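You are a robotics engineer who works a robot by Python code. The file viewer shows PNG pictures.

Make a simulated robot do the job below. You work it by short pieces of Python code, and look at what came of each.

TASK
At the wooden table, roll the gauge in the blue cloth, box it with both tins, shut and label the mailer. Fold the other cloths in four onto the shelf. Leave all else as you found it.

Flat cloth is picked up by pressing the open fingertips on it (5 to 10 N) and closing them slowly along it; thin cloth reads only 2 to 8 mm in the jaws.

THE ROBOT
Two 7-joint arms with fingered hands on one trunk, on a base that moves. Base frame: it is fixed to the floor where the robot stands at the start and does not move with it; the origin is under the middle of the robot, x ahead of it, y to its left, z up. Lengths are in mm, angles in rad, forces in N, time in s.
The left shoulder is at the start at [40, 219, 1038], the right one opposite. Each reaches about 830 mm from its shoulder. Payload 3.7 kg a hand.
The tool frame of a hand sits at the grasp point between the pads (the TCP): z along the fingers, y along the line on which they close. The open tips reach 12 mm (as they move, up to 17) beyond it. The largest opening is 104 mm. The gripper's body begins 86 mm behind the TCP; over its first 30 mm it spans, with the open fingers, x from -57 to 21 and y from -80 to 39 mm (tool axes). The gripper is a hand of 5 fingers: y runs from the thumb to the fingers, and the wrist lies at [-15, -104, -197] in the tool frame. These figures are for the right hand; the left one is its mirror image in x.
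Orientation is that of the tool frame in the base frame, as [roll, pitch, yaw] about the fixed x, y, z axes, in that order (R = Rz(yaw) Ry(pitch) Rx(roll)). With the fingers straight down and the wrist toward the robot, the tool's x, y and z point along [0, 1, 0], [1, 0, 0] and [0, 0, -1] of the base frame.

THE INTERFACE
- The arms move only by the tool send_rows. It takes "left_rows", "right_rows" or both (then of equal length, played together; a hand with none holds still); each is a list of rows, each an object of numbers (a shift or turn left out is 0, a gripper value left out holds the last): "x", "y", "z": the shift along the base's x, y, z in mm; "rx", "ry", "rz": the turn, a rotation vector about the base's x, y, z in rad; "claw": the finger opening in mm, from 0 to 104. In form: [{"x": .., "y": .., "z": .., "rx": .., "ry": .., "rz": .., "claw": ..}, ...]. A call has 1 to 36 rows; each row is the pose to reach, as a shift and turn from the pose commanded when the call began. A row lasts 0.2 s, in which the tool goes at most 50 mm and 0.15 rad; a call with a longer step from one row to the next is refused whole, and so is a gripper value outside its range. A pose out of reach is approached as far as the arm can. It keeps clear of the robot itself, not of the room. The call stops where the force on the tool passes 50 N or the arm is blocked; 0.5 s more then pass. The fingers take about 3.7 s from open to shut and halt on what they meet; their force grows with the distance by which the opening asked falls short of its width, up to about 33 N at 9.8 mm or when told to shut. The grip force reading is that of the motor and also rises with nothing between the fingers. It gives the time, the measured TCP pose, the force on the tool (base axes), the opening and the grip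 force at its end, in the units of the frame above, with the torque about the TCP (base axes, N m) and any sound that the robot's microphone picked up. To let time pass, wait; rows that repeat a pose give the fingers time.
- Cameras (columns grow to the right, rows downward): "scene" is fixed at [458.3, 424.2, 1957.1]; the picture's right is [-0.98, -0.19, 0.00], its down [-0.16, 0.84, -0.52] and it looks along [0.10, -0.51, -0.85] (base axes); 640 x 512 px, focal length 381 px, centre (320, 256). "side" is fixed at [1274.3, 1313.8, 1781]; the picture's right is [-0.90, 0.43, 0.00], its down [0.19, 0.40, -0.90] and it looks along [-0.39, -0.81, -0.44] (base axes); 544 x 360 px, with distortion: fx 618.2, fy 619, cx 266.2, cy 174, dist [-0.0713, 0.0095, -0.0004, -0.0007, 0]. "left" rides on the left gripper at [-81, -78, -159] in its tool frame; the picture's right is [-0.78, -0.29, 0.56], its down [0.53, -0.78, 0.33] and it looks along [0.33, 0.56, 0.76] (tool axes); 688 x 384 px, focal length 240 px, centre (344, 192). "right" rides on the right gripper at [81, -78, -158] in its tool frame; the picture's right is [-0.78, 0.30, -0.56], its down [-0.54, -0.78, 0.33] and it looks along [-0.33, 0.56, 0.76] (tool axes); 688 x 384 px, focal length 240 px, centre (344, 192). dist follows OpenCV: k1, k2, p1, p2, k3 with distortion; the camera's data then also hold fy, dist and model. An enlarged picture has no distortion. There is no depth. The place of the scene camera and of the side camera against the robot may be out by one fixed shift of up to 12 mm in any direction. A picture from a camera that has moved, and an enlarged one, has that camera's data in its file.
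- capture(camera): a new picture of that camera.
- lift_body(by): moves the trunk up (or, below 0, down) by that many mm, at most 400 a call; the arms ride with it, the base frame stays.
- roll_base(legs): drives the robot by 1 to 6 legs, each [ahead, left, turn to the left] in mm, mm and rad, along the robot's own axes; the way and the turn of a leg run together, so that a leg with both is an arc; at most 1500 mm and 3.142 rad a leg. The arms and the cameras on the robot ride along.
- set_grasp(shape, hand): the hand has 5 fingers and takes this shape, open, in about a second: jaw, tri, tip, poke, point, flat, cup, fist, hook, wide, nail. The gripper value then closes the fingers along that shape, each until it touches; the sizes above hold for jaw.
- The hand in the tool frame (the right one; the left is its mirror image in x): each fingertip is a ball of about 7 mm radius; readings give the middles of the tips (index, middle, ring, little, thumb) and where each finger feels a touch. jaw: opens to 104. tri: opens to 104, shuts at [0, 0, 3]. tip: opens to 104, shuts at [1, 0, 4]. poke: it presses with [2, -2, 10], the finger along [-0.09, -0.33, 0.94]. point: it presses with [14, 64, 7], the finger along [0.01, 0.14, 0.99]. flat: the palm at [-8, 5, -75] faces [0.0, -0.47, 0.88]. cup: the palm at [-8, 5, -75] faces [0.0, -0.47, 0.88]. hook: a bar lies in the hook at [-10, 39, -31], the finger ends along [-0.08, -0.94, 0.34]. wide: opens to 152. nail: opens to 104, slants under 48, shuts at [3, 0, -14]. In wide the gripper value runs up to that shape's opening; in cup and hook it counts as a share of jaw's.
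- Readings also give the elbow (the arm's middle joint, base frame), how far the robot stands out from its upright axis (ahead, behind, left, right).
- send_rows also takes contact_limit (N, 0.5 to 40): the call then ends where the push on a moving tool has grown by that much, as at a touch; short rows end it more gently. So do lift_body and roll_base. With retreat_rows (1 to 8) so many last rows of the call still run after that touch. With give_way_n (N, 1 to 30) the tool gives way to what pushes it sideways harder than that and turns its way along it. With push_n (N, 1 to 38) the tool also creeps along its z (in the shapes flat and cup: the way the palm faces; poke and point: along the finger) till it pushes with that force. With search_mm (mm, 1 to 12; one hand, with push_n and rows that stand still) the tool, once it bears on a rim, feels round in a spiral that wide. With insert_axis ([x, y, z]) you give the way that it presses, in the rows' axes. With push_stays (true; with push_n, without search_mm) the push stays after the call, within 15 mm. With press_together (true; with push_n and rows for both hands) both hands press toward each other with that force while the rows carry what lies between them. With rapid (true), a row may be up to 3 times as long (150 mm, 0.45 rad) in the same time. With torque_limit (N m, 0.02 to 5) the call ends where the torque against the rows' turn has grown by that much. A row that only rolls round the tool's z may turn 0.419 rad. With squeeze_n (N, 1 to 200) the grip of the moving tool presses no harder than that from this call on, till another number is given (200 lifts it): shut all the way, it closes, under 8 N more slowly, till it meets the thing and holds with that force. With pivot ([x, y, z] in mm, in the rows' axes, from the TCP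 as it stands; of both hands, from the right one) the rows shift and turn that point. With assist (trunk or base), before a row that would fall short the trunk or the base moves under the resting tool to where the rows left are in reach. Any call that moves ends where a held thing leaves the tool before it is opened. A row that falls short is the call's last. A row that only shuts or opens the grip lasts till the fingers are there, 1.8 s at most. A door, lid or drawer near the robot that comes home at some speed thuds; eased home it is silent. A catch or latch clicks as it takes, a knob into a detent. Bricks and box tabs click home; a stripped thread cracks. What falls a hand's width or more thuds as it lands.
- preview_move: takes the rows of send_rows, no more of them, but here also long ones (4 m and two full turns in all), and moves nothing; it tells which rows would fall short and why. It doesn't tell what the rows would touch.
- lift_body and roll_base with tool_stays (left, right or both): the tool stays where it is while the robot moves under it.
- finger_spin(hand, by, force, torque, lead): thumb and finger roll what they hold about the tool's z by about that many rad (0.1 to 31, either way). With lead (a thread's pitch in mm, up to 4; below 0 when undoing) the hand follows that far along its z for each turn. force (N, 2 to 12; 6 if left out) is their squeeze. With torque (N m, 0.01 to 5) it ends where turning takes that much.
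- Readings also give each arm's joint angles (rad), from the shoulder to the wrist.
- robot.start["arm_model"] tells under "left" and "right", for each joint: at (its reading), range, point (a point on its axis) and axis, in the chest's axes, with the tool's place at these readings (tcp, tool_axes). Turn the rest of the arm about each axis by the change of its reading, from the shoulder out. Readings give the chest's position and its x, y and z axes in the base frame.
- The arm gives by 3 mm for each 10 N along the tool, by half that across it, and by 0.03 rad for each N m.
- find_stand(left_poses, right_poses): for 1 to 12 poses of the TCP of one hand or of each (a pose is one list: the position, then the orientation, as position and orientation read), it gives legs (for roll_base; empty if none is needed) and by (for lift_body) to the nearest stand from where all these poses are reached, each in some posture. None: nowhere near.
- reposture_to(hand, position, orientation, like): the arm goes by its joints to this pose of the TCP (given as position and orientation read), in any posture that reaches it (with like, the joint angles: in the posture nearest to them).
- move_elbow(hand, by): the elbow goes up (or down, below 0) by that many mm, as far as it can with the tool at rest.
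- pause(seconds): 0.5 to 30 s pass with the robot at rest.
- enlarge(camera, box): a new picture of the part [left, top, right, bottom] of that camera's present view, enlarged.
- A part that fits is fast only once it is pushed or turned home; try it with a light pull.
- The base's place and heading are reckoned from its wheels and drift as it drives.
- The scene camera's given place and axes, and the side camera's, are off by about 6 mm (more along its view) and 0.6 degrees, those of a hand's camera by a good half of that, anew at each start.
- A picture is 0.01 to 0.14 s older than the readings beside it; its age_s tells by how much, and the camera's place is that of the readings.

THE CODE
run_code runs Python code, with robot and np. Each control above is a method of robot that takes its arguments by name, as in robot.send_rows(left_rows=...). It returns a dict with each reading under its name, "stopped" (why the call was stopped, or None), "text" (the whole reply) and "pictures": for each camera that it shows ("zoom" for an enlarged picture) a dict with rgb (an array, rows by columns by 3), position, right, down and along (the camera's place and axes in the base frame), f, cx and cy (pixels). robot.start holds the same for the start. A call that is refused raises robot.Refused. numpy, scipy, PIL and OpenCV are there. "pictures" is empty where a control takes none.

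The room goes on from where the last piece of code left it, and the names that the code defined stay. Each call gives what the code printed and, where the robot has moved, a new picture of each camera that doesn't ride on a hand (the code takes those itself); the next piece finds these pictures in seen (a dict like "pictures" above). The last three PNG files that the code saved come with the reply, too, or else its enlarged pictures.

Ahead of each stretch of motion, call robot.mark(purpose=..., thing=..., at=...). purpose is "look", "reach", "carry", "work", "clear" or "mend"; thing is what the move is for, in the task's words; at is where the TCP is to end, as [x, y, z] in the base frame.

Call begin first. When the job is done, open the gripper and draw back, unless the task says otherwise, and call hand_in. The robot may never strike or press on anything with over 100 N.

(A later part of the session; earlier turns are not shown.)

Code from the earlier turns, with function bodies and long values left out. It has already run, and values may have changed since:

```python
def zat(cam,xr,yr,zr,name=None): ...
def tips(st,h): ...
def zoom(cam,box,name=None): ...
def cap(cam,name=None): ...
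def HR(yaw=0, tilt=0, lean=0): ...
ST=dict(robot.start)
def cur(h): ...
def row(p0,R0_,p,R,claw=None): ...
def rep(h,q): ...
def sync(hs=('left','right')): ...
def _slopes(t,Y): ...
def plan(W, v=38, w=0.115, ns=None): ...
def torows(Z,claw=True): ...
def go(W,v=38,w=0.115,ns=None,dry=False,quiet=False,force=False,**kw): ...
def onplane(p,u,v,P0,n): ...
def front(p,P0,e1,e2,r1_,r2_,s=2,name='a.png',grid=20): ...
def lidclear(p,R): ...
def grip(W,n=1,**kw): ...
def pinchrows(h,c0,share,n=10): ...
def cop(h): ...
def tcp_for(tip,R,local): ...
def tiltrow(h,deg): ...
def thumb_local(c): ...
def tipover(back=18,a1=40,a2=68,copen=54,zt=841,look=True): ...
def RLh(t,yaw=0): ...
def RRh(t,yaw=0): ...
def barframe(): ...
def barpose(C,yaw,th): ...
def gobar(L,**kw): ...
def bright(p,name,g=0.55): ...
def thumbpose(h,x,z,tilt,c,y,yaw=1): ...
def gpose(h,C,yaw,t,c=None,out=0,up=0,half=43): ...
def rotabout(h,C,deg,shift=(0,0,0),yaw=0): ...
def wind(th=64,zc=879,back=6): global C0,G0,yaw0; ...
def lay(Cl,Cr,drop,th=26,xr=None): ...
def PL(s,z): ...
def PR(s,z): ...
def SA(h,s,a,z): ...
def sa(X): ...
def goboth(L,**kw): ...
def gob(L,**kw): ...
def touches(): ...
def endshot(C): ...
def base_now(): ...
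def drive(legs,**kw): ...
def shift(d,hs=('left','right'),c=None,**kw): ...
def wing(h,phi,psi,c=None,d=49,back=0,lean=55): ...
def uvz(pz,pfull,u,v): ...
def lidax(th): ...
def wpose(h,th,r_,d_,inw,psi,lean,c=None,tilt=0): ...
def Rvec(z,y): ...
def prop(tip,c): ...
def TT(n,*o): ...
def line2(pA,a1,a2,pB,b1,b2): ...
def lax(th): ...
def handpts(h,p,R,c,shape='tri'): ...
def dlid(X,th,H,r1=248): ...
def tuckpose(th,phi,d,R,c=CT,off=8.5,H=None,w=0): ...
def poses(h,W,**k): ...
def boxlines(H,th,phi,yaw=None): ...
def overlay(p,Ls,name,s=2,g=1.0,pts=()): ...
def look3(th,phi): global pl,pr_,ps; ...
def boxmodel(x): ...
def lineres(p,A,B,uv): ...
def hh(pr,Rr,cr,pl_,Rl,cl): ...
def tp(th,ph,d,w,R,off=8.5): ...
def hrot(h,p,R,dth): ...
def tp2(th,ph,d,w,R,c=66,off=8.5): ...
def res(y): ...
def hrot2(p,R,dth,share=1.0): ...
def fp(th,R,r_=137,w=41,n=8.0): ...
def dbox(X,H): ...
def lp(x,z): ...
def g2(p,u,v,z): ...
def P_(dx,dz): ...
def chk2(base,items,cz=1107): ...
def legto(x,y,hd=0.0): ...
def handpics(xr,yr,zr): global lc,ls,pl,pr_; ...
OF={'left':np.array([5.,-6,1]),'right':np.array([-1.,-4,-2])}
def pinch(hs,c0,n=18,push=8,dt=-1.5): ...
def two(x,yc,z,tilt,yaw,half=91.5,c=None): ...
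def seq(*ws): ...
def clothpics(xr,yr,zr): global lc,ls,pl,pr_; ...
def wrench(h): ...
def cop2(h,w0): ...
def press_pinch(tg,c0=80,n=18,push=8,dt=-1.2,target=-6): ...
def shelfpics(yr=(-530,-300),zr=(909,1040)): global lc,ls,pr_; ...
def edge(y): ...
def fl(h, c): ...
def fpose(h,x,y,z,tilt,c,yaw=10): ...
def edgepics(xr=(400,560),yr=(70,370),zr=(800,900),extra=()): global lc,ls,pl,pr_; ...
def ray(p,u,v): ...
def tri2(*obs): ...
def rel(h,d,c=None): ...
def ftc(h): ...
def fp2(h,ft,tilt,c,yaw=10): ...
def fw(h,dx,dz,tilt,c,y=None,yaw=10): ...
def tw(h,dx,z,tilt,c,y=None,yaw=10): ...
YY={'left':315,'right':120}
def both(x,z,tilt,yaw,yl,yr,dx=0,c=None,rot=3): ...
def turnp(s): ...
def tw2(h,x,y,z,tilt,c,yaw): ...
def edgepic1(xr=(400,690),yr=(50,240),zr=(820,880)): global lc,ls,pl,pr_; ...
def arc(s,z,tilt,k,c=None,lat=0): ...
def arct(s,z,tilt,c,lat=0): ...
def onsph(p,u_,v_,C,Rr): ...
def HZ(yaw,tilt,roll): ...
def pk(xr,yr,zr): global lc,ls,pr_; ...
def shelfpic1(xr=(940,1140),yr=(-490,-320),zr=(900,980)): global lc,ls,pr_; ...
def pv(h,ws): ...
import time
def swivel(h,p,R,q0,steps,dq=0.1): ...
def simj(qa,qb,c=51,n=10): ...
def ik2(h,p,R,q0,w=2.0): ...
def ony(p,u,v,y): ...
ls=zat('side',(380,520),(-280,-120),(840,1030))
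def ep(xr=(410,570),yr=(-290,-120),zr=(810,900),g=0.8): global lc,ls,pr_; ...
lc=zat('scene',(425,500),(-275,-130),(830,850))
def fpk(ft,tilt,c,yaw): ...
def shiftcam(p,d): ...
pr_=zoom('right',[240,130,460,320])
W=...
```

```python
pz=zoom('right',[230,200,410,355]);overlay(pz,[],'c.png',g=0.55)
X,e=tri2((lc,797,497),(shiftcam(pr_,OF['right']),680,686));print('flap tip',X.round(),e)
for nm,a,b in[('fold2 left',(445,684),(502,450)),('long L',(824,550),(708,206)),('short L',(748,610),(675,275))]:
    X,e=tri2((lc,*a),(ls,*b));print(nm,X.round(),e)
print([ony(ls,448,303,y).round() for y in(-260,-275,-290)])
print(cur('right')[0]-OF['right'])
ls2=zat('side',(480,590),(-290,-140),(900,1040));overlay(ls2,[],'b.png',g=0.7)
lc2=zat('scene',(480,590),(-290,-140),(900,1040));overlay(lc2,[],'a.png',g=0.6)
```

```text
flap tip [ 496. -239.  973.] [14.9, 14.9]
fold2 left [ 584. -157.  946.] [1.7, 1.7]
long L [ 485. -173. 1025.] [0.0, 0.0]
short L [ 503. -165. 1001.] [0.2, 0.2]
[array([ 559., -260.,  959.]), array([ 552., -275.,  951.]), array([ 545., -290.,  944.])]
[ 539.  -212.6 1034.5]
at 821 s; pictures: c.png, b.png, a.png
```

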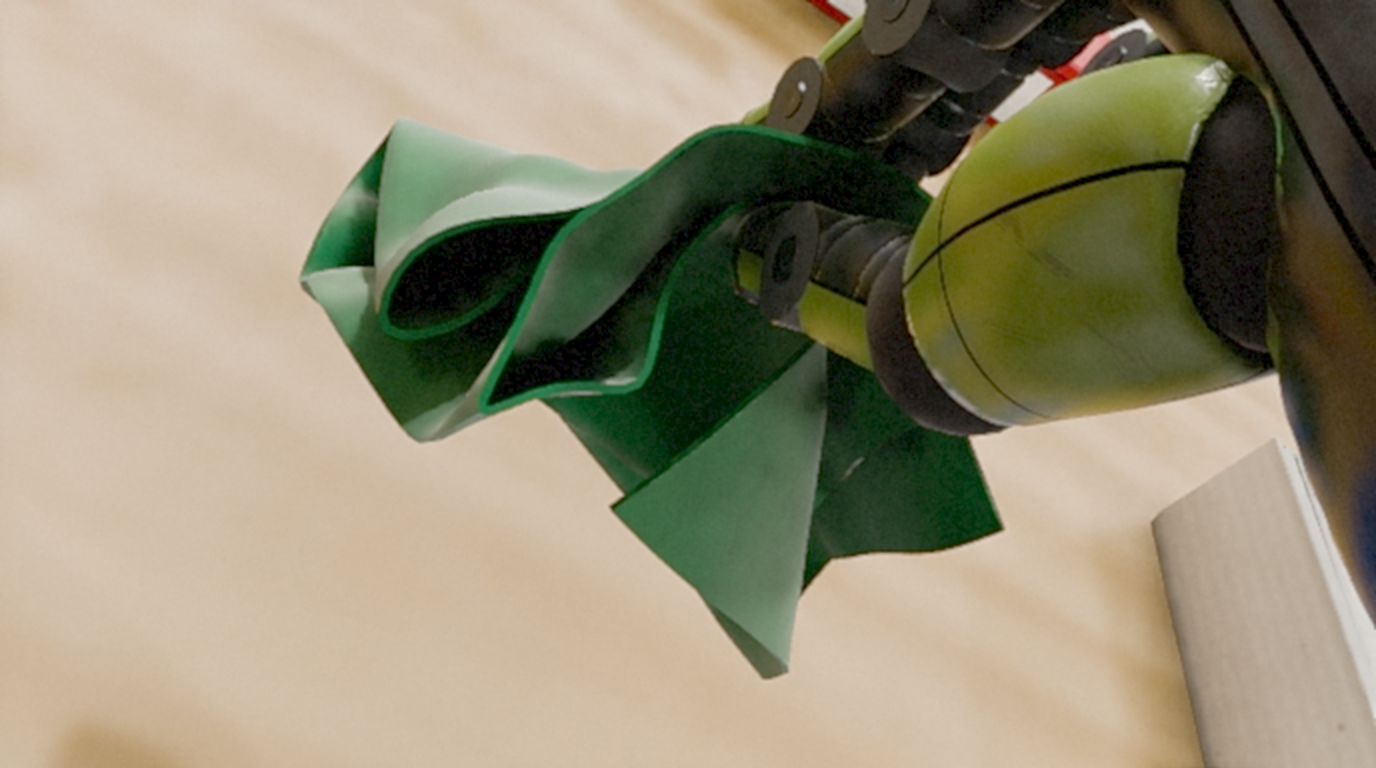

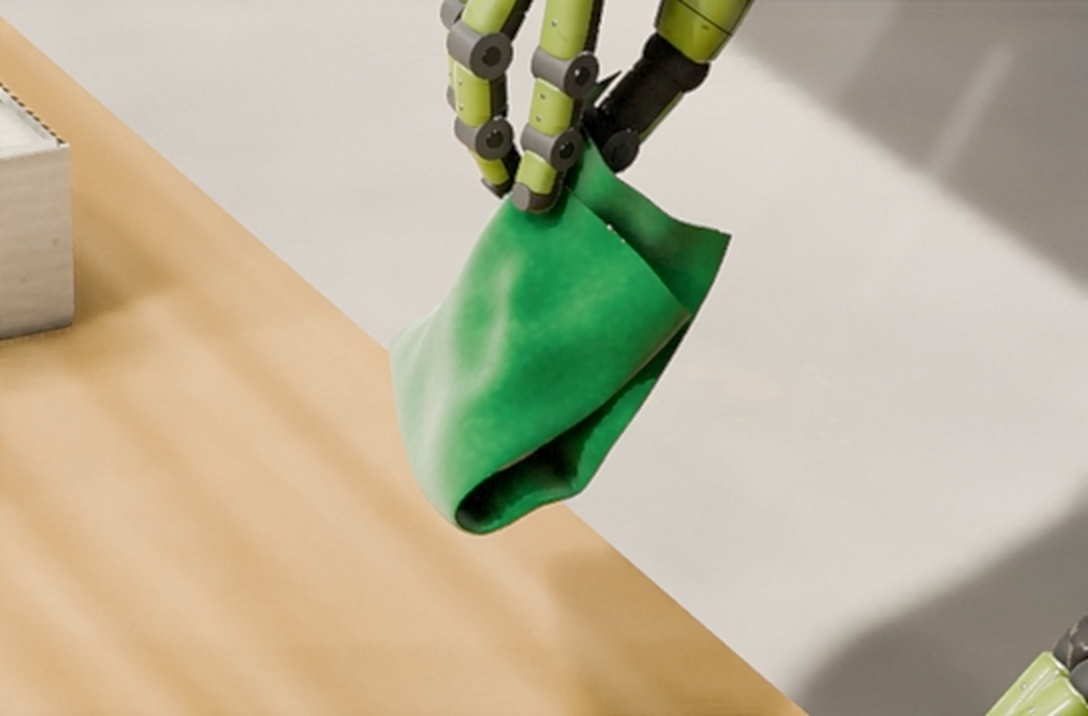

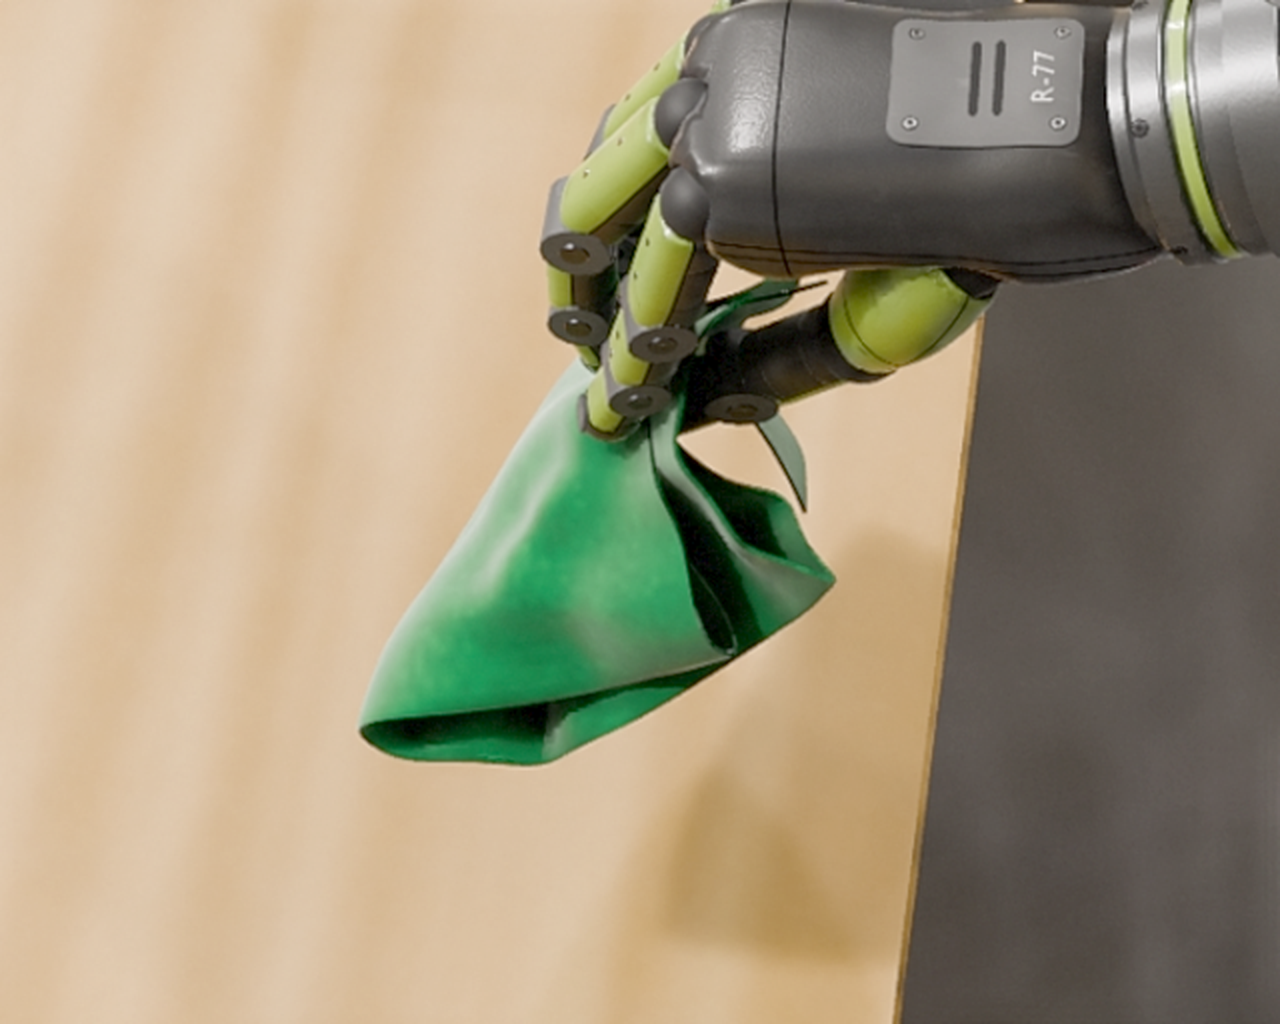

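```python
robot.mark(purpose='carry',thing='green cloth',at=[815,-245,1030])
r=drive(legto(255,-126,-0.01))
time.sleep(1.0)
ph=cap('right')
lc=zat('scene',(760,900),(-320,-160),(920,1060));ls=zat('side',(760,900),(-320,-160),(920,1060))
P=tips(ST,'right')[[0,1,4]]
overlay(lc,[],'a.png',pts=P);overlay(ls,[],'b.png',pts=P)
SH=[np.array(x,float) for x in[(964,-186,909),(977,-524,909),(1197,-515,909),(1183,-180,909)]]
overlay(ph,[(SH[i],SH[(i+1)%4]) for i in range(4)],'c.png',g=0.8)
print(ph['position'],cur('right')[0]+cur('right')[1]@np.array([81,-78,-158]))
```

```text
t 823.4 stopped: None base [272.3, -121.0, -0.006] chest [275.0, -121.4, 1109.4]
  left [850.0, 121.1, 953.9] [2.791, 0.003, 1.378] F [0.1, -0.1, -0.3] w 80.1 0.0 q [ 1.21  1.07 -1.14  1.93  0.8  -0.95  0.8 ] elb [475.8, 366.0, 1058.8]
  right [828.3, -243.7, 1030.4] [2.653, 0.002, 1.652] F [-0.3, 0.7, -0.5] w 0.0 14.0 q [ 1.81  0.77 -1.69  2.09  0.62 -1.23  1.45] elb [543.9, -550.1, 1165.0]
  | stops so far: 1
[ 680.02 -172.05 1130.92] [ 679.15 -174.36 1133.14]
at 823 s; pictures: scene, side, a.png, b.png, c.png
```

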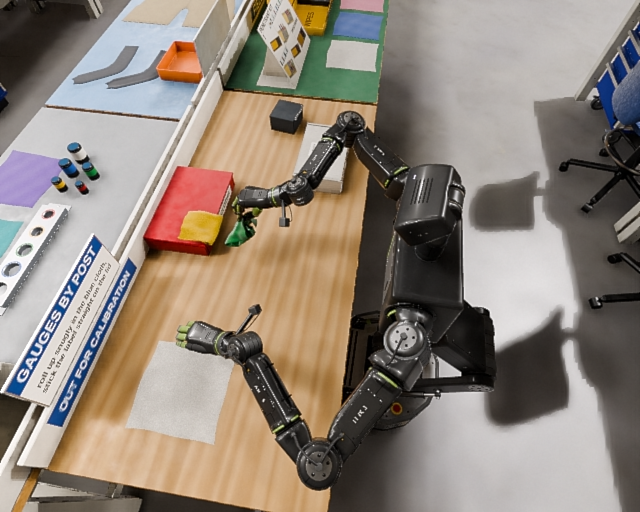

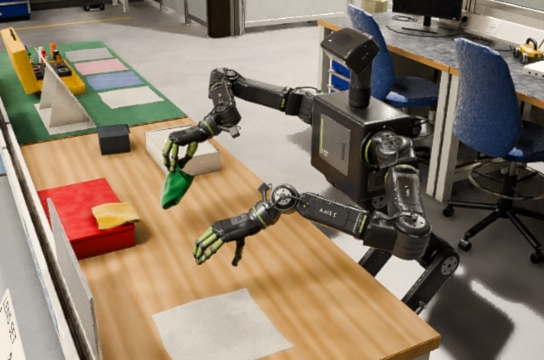

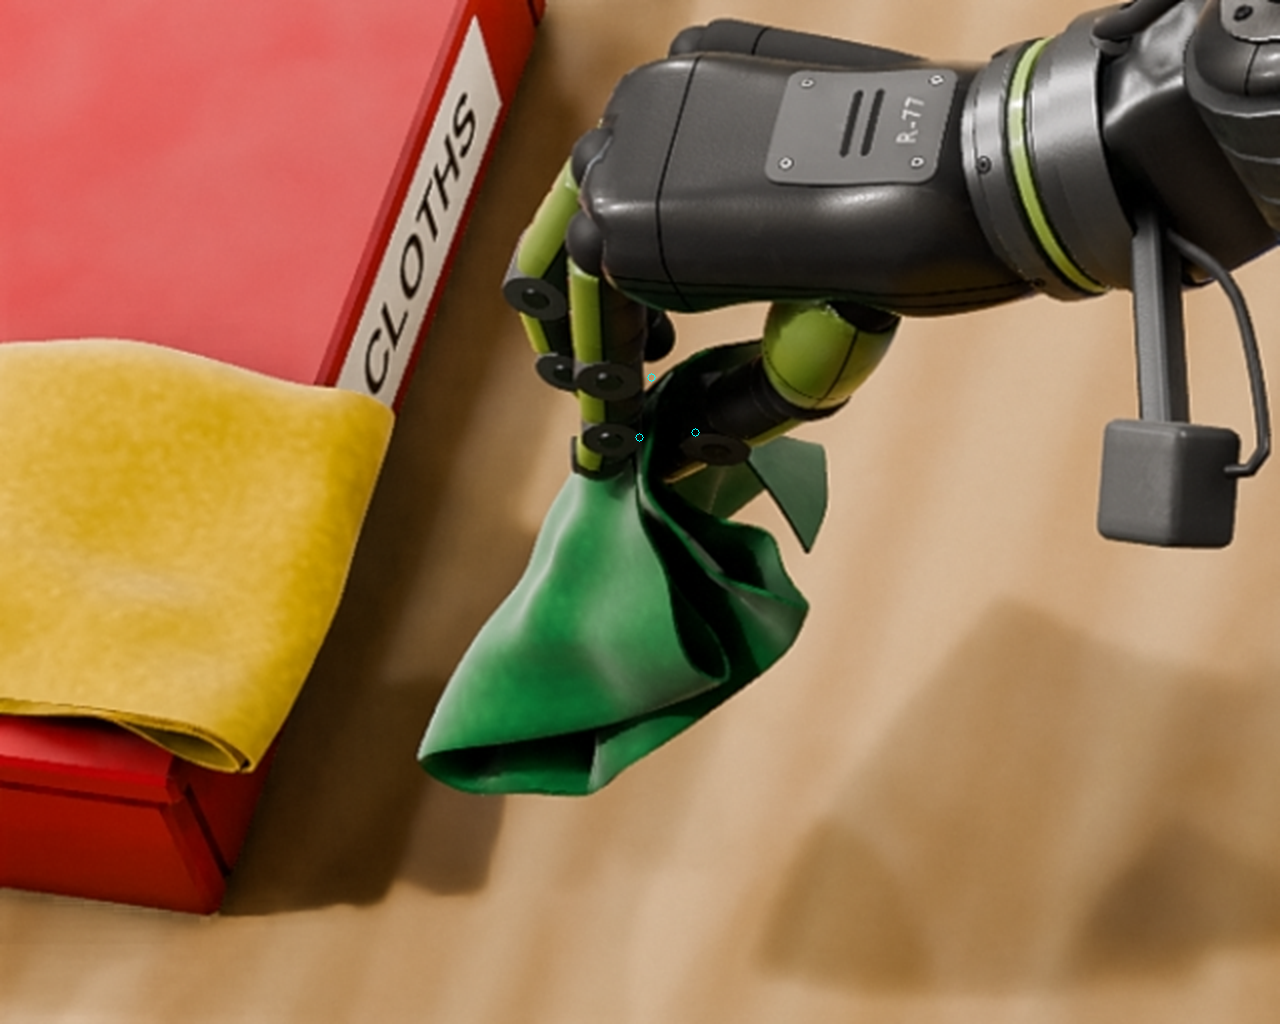

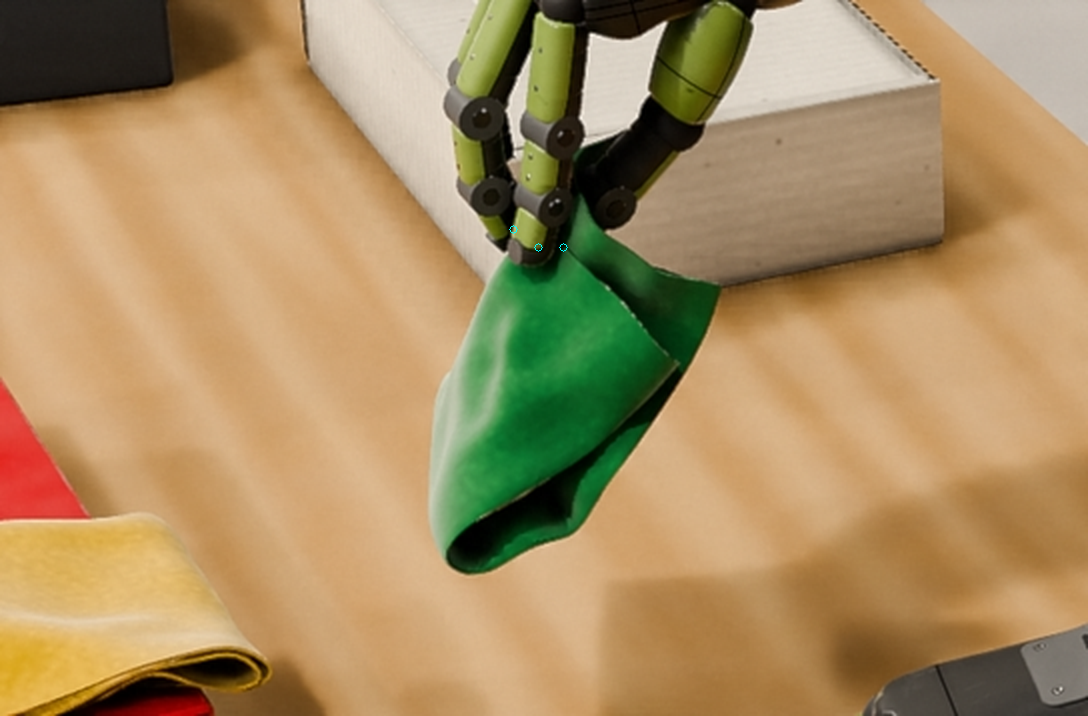

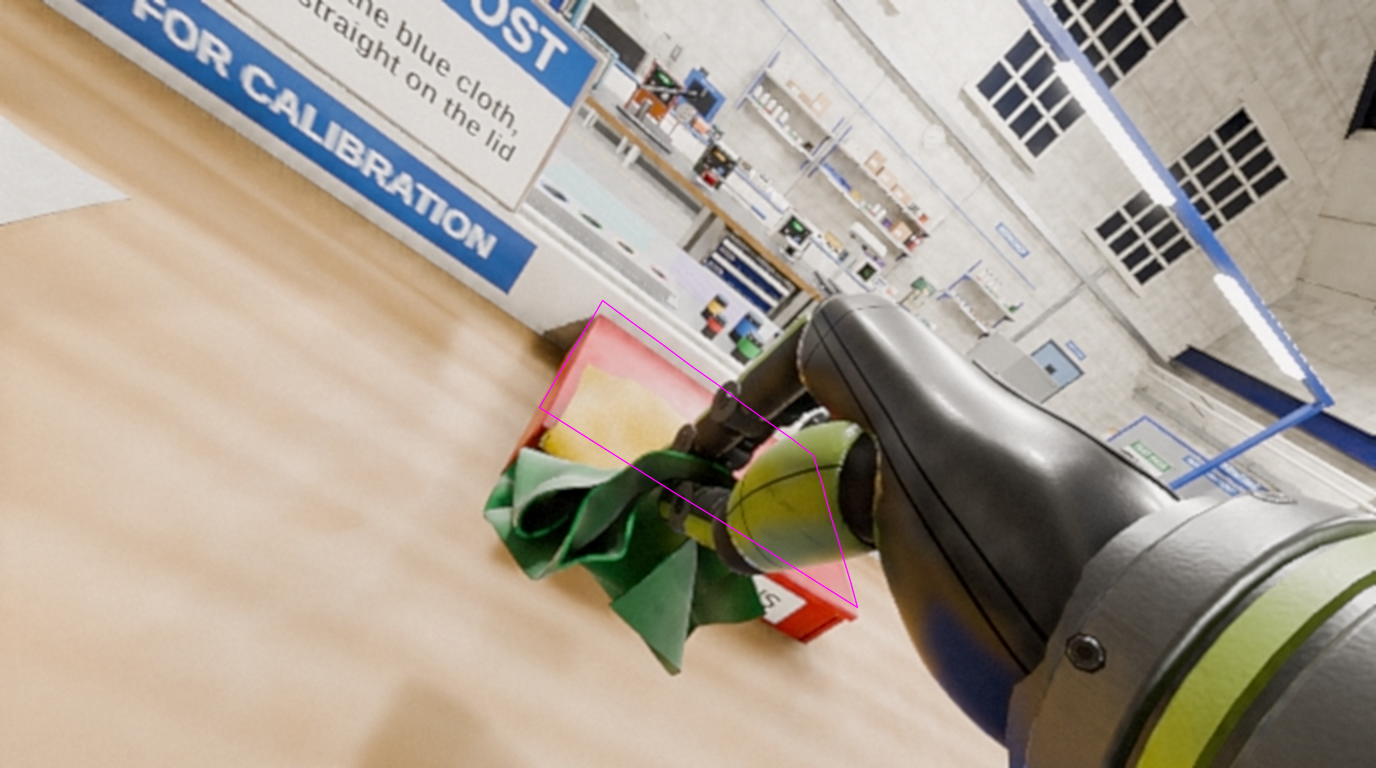

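```python
sync()
X,e=tri2((lc,612,450),(ls,534,246));print(X.round(1),e,(tips(ST,'right')[0]-X).round(1))
OF['right']=np.array([-4,-3.5,-2.5])
def sedge(y): return 964+(-186-y)*13/338
def wp(x,y,z,tilt,c=None,yaw=4): return (np.array([x,y,z],float)+OF['right'],HR(yaw,tilt),c)
robot.mark(purpose='carry',thing='green cloth',at=[986,-450,1000])
r=go({'right':[wp(905,-365,1035,-38),wp(985,-446,1002,-50)]},v=[36,28])
shelfpic1(xr=(930,1110),yr=(-530,-370),zr=(900,1020))
```

```text
[ 834.3 -227.5 1032.5] [0.1, 0.1] [-3.5 -8.3 -4.7]
t 826.4 stopped: None base [272.3, -121.0, -0.006] chest [274.9, -122.2, 1108.5]
  left [850.2, 120.7, 954.1] [2.791, 0.002, 1.378] F [0.1, 0.0, -0.4] w 80.1 0.1 q [ 1.22  1.07 -1.14  1.93  0.8  -0.95  0.79] elb [475.8, 366.0, 1058.8]
  right [981.3, -449.9, 999.1] [2.271, -0.001, 1.64] F [-0.1, 0.9, -0.5] w 0.0 14.0 q [ 1.39  1.   -1.51  1.49 -0.17 -0.42  1.68] elb [496.1, -598.0, 1077.0]
  | right joints allow a turn about the tool's z of: [3.142, -5.411]
  | stops so far: 1
at 826 s; pictures: scene, side, a.png, b.png, c.png
```

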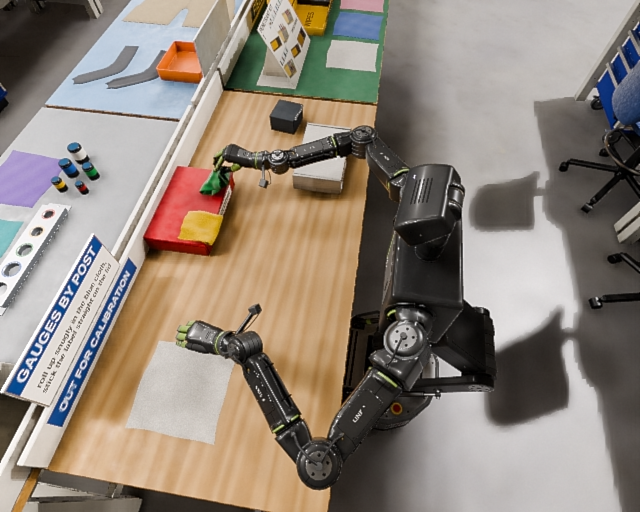

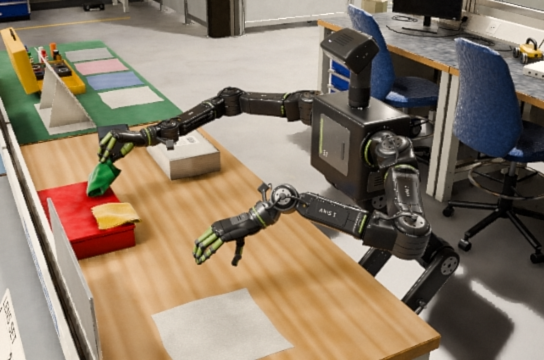

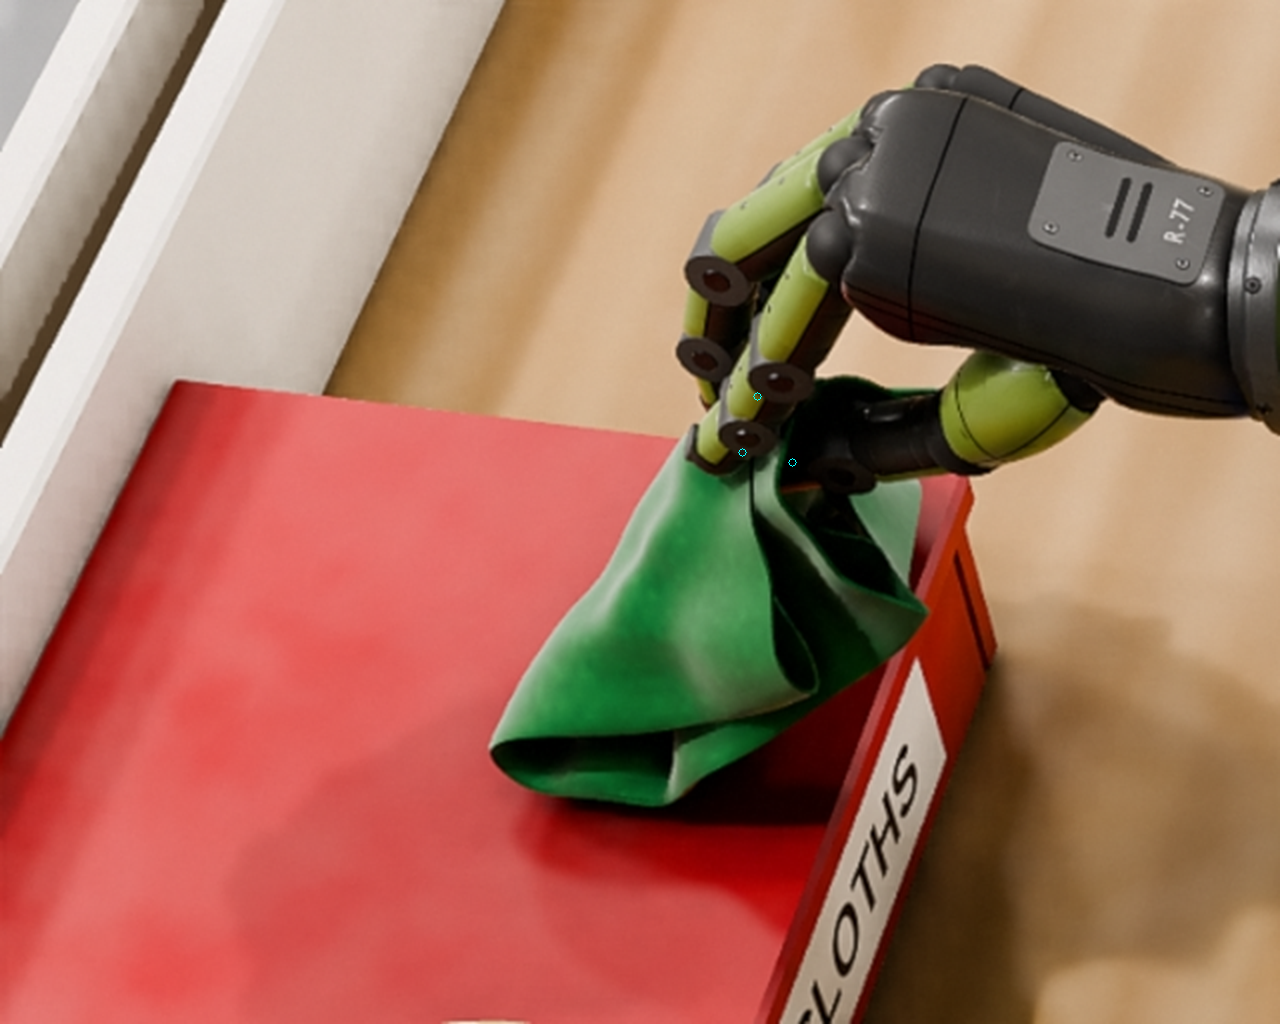

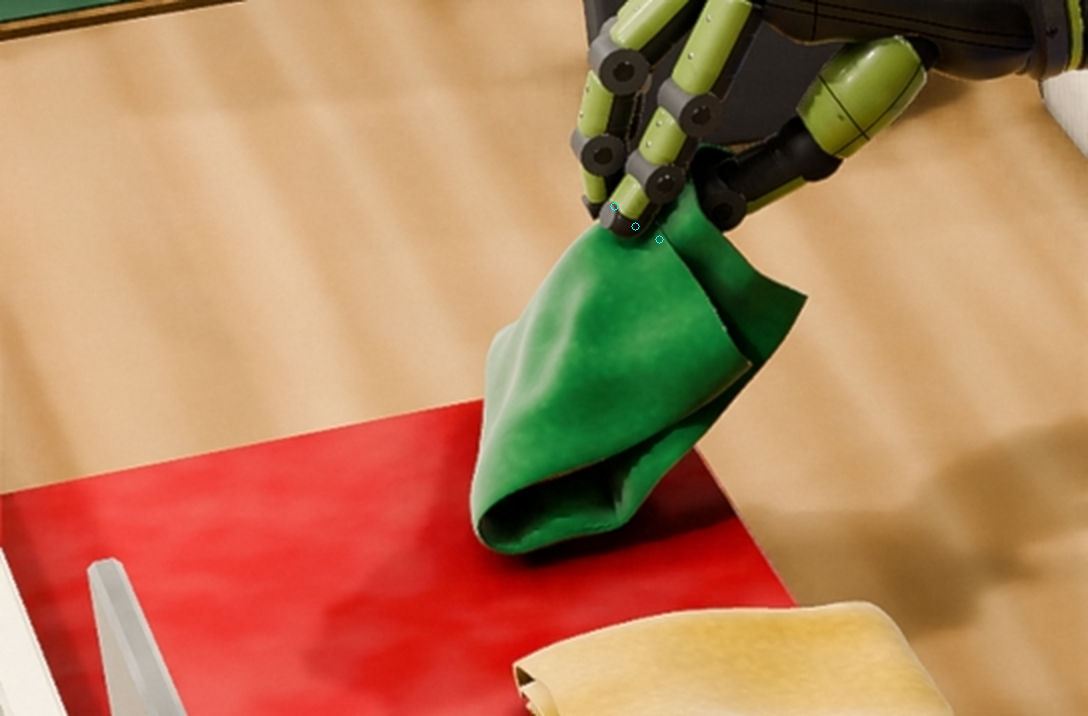

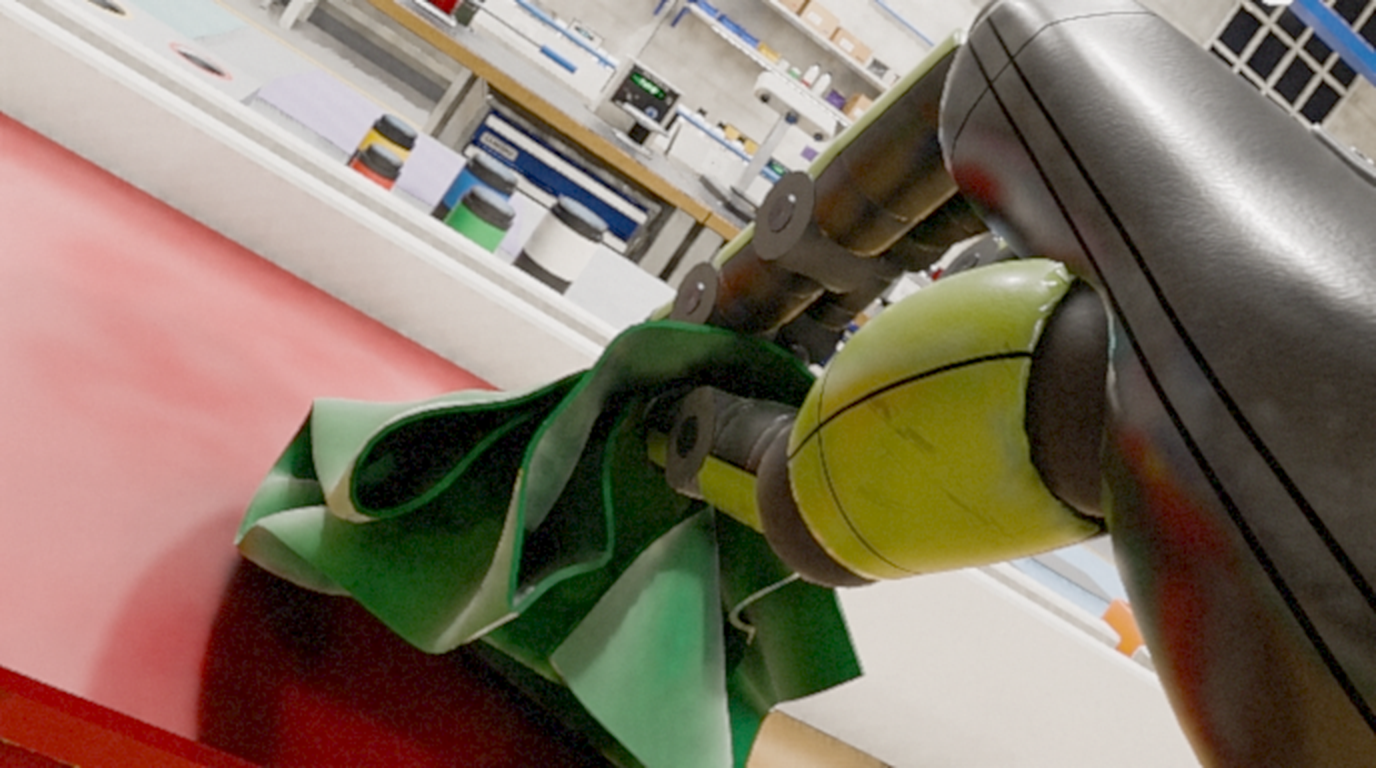

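```python
for nm,a,b in[('fold2 left',(491,747),(478,520)),('kink L',(668,803),(625,525)),('long L',(927,610),(806,296)),('short L',(815,690),(750,365))]:
    X,e=tri2((lc,*a),(ls,*b));print(nm,X.round(),e)
pr_=zoom('right',[240,215,460,380]);overlay(pr_,[],'c.png',g=0.55)
lc=zat('scene',(930,1060),(-530,-390),(909,1000));overlay(lc,[],'a.png',g=0.6)
```

```text
fold2 left [1055. -392.  931.] [0.2, 0.2]
kink L [1011. -391.  920.] [0.1, 0.1]
long L [ 941. -420.  974.] [0.1, 0.1]
short L [ 965. -398.  964.] [0.0, 0.0]
at 826 s; pictures: c.png, a.png
```

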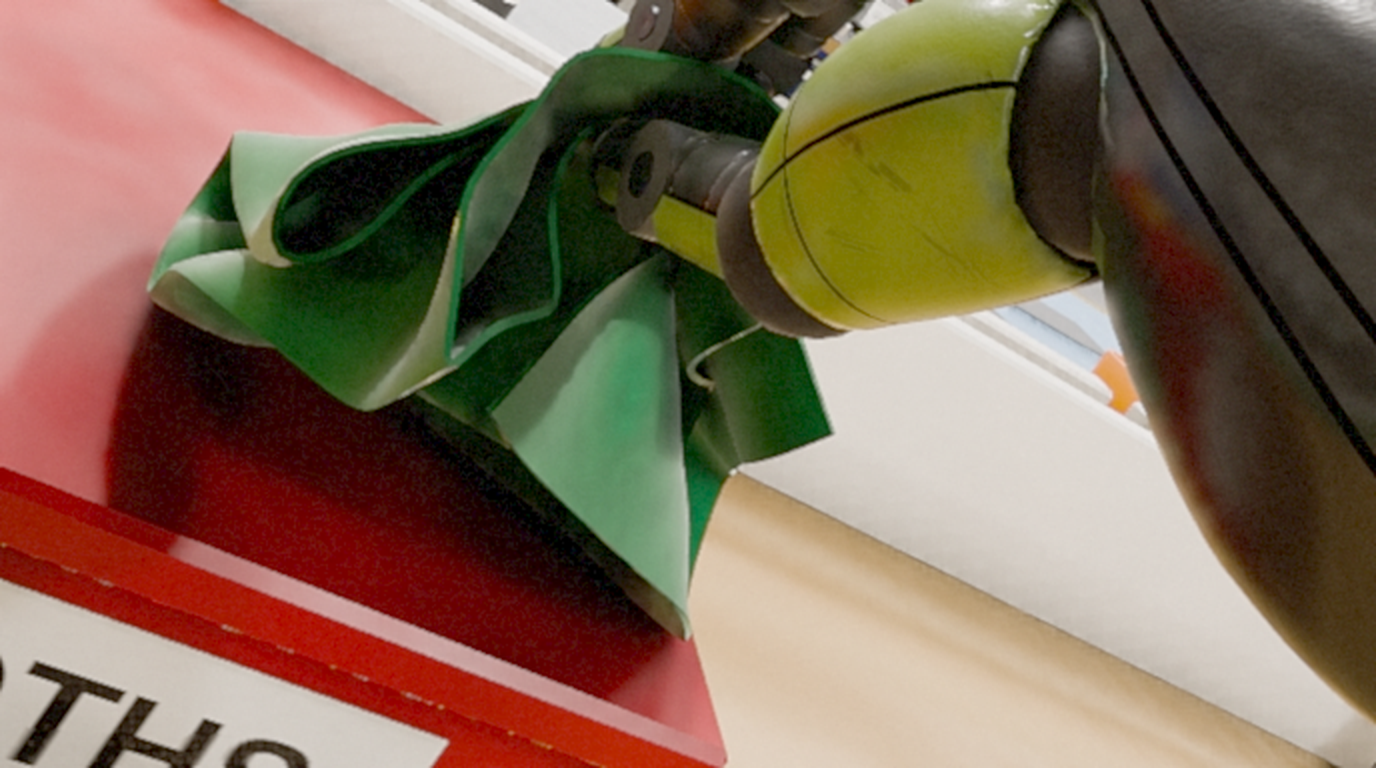

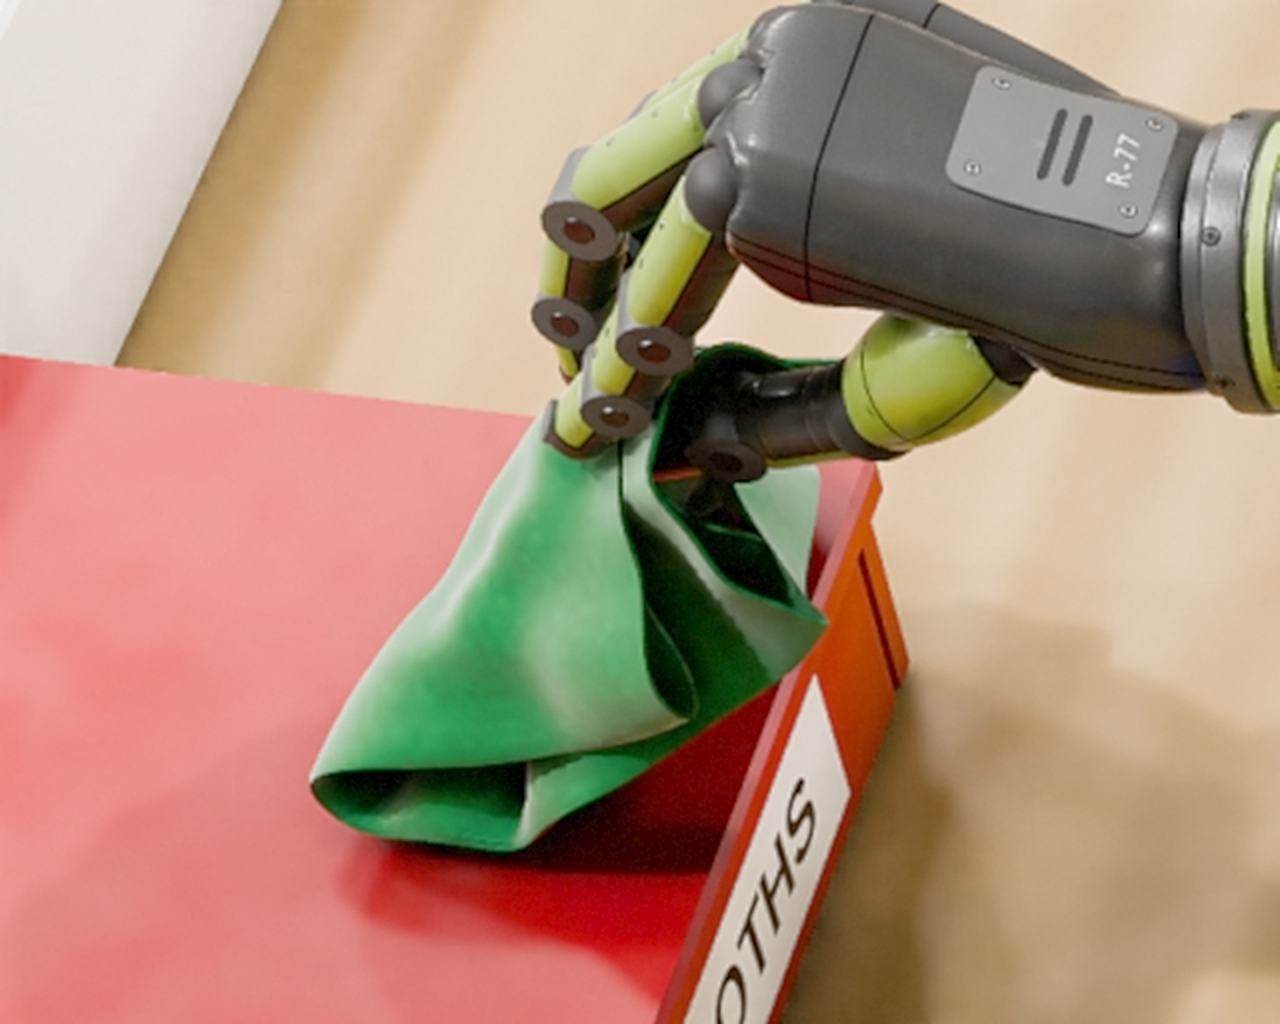

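```python
robot.mark(purpose='carry',thing='green cloth',at=[950,-447,922])
r=go({'right':[wp(972,-444,975,-50),wp(958,-443,945,-52),wp(953,-443,924,-54)]},v=[12,12,9])
def sp(xr=(915,1090),yr=(-530,-365),zr=(890,960),box=(220,170,470,350)):
    global lc,ls,pr_
    P=tips(ST,'right')[[0,1,4]]-OF['right']
    lc=zat('scene',xr,yr,zr);ls=zat('side',xr,yr,zr);overlay(lc,[],'a.png',pts=P,g=0.8);overlay(ls,[],'b.png',pts=P,g=0.8)
    pr_=zoom('right',list(box));overlay(pr_,[],'c.png',g=0.55)
sp()
```

```text
t 828.7 stopped: None base [272.3, -121.0, -0.006] chest [274.6, -122.2, 1108.9]
  left [850.0, 120.4, 954.0] [2.791, 0.002, 1.378] F [0.2, -0.1, -0.5] w 80.1 0.0 q [ 1.22  1.07 -1.14  1.93  0.8  -0.95  0.79] elb [475.8, 366.0, 1058.8]
  right [948.9, -445.7, 921.7] [2.201, 0.0, 1.64] F [-0.4, 0.7, -0.2] w 0.0 13.4 q [ 1.02  1.01 -1.29  1.55 -0.7  -0.49  2.03] elb [470.1, -600.9, 1017.0]
  | right joints allow a turn about the tool's z of: [4.712, -0.349]
  | stops so far: 1
at 829 s; pictures: scene, side, a.png, b.png, c.png
```

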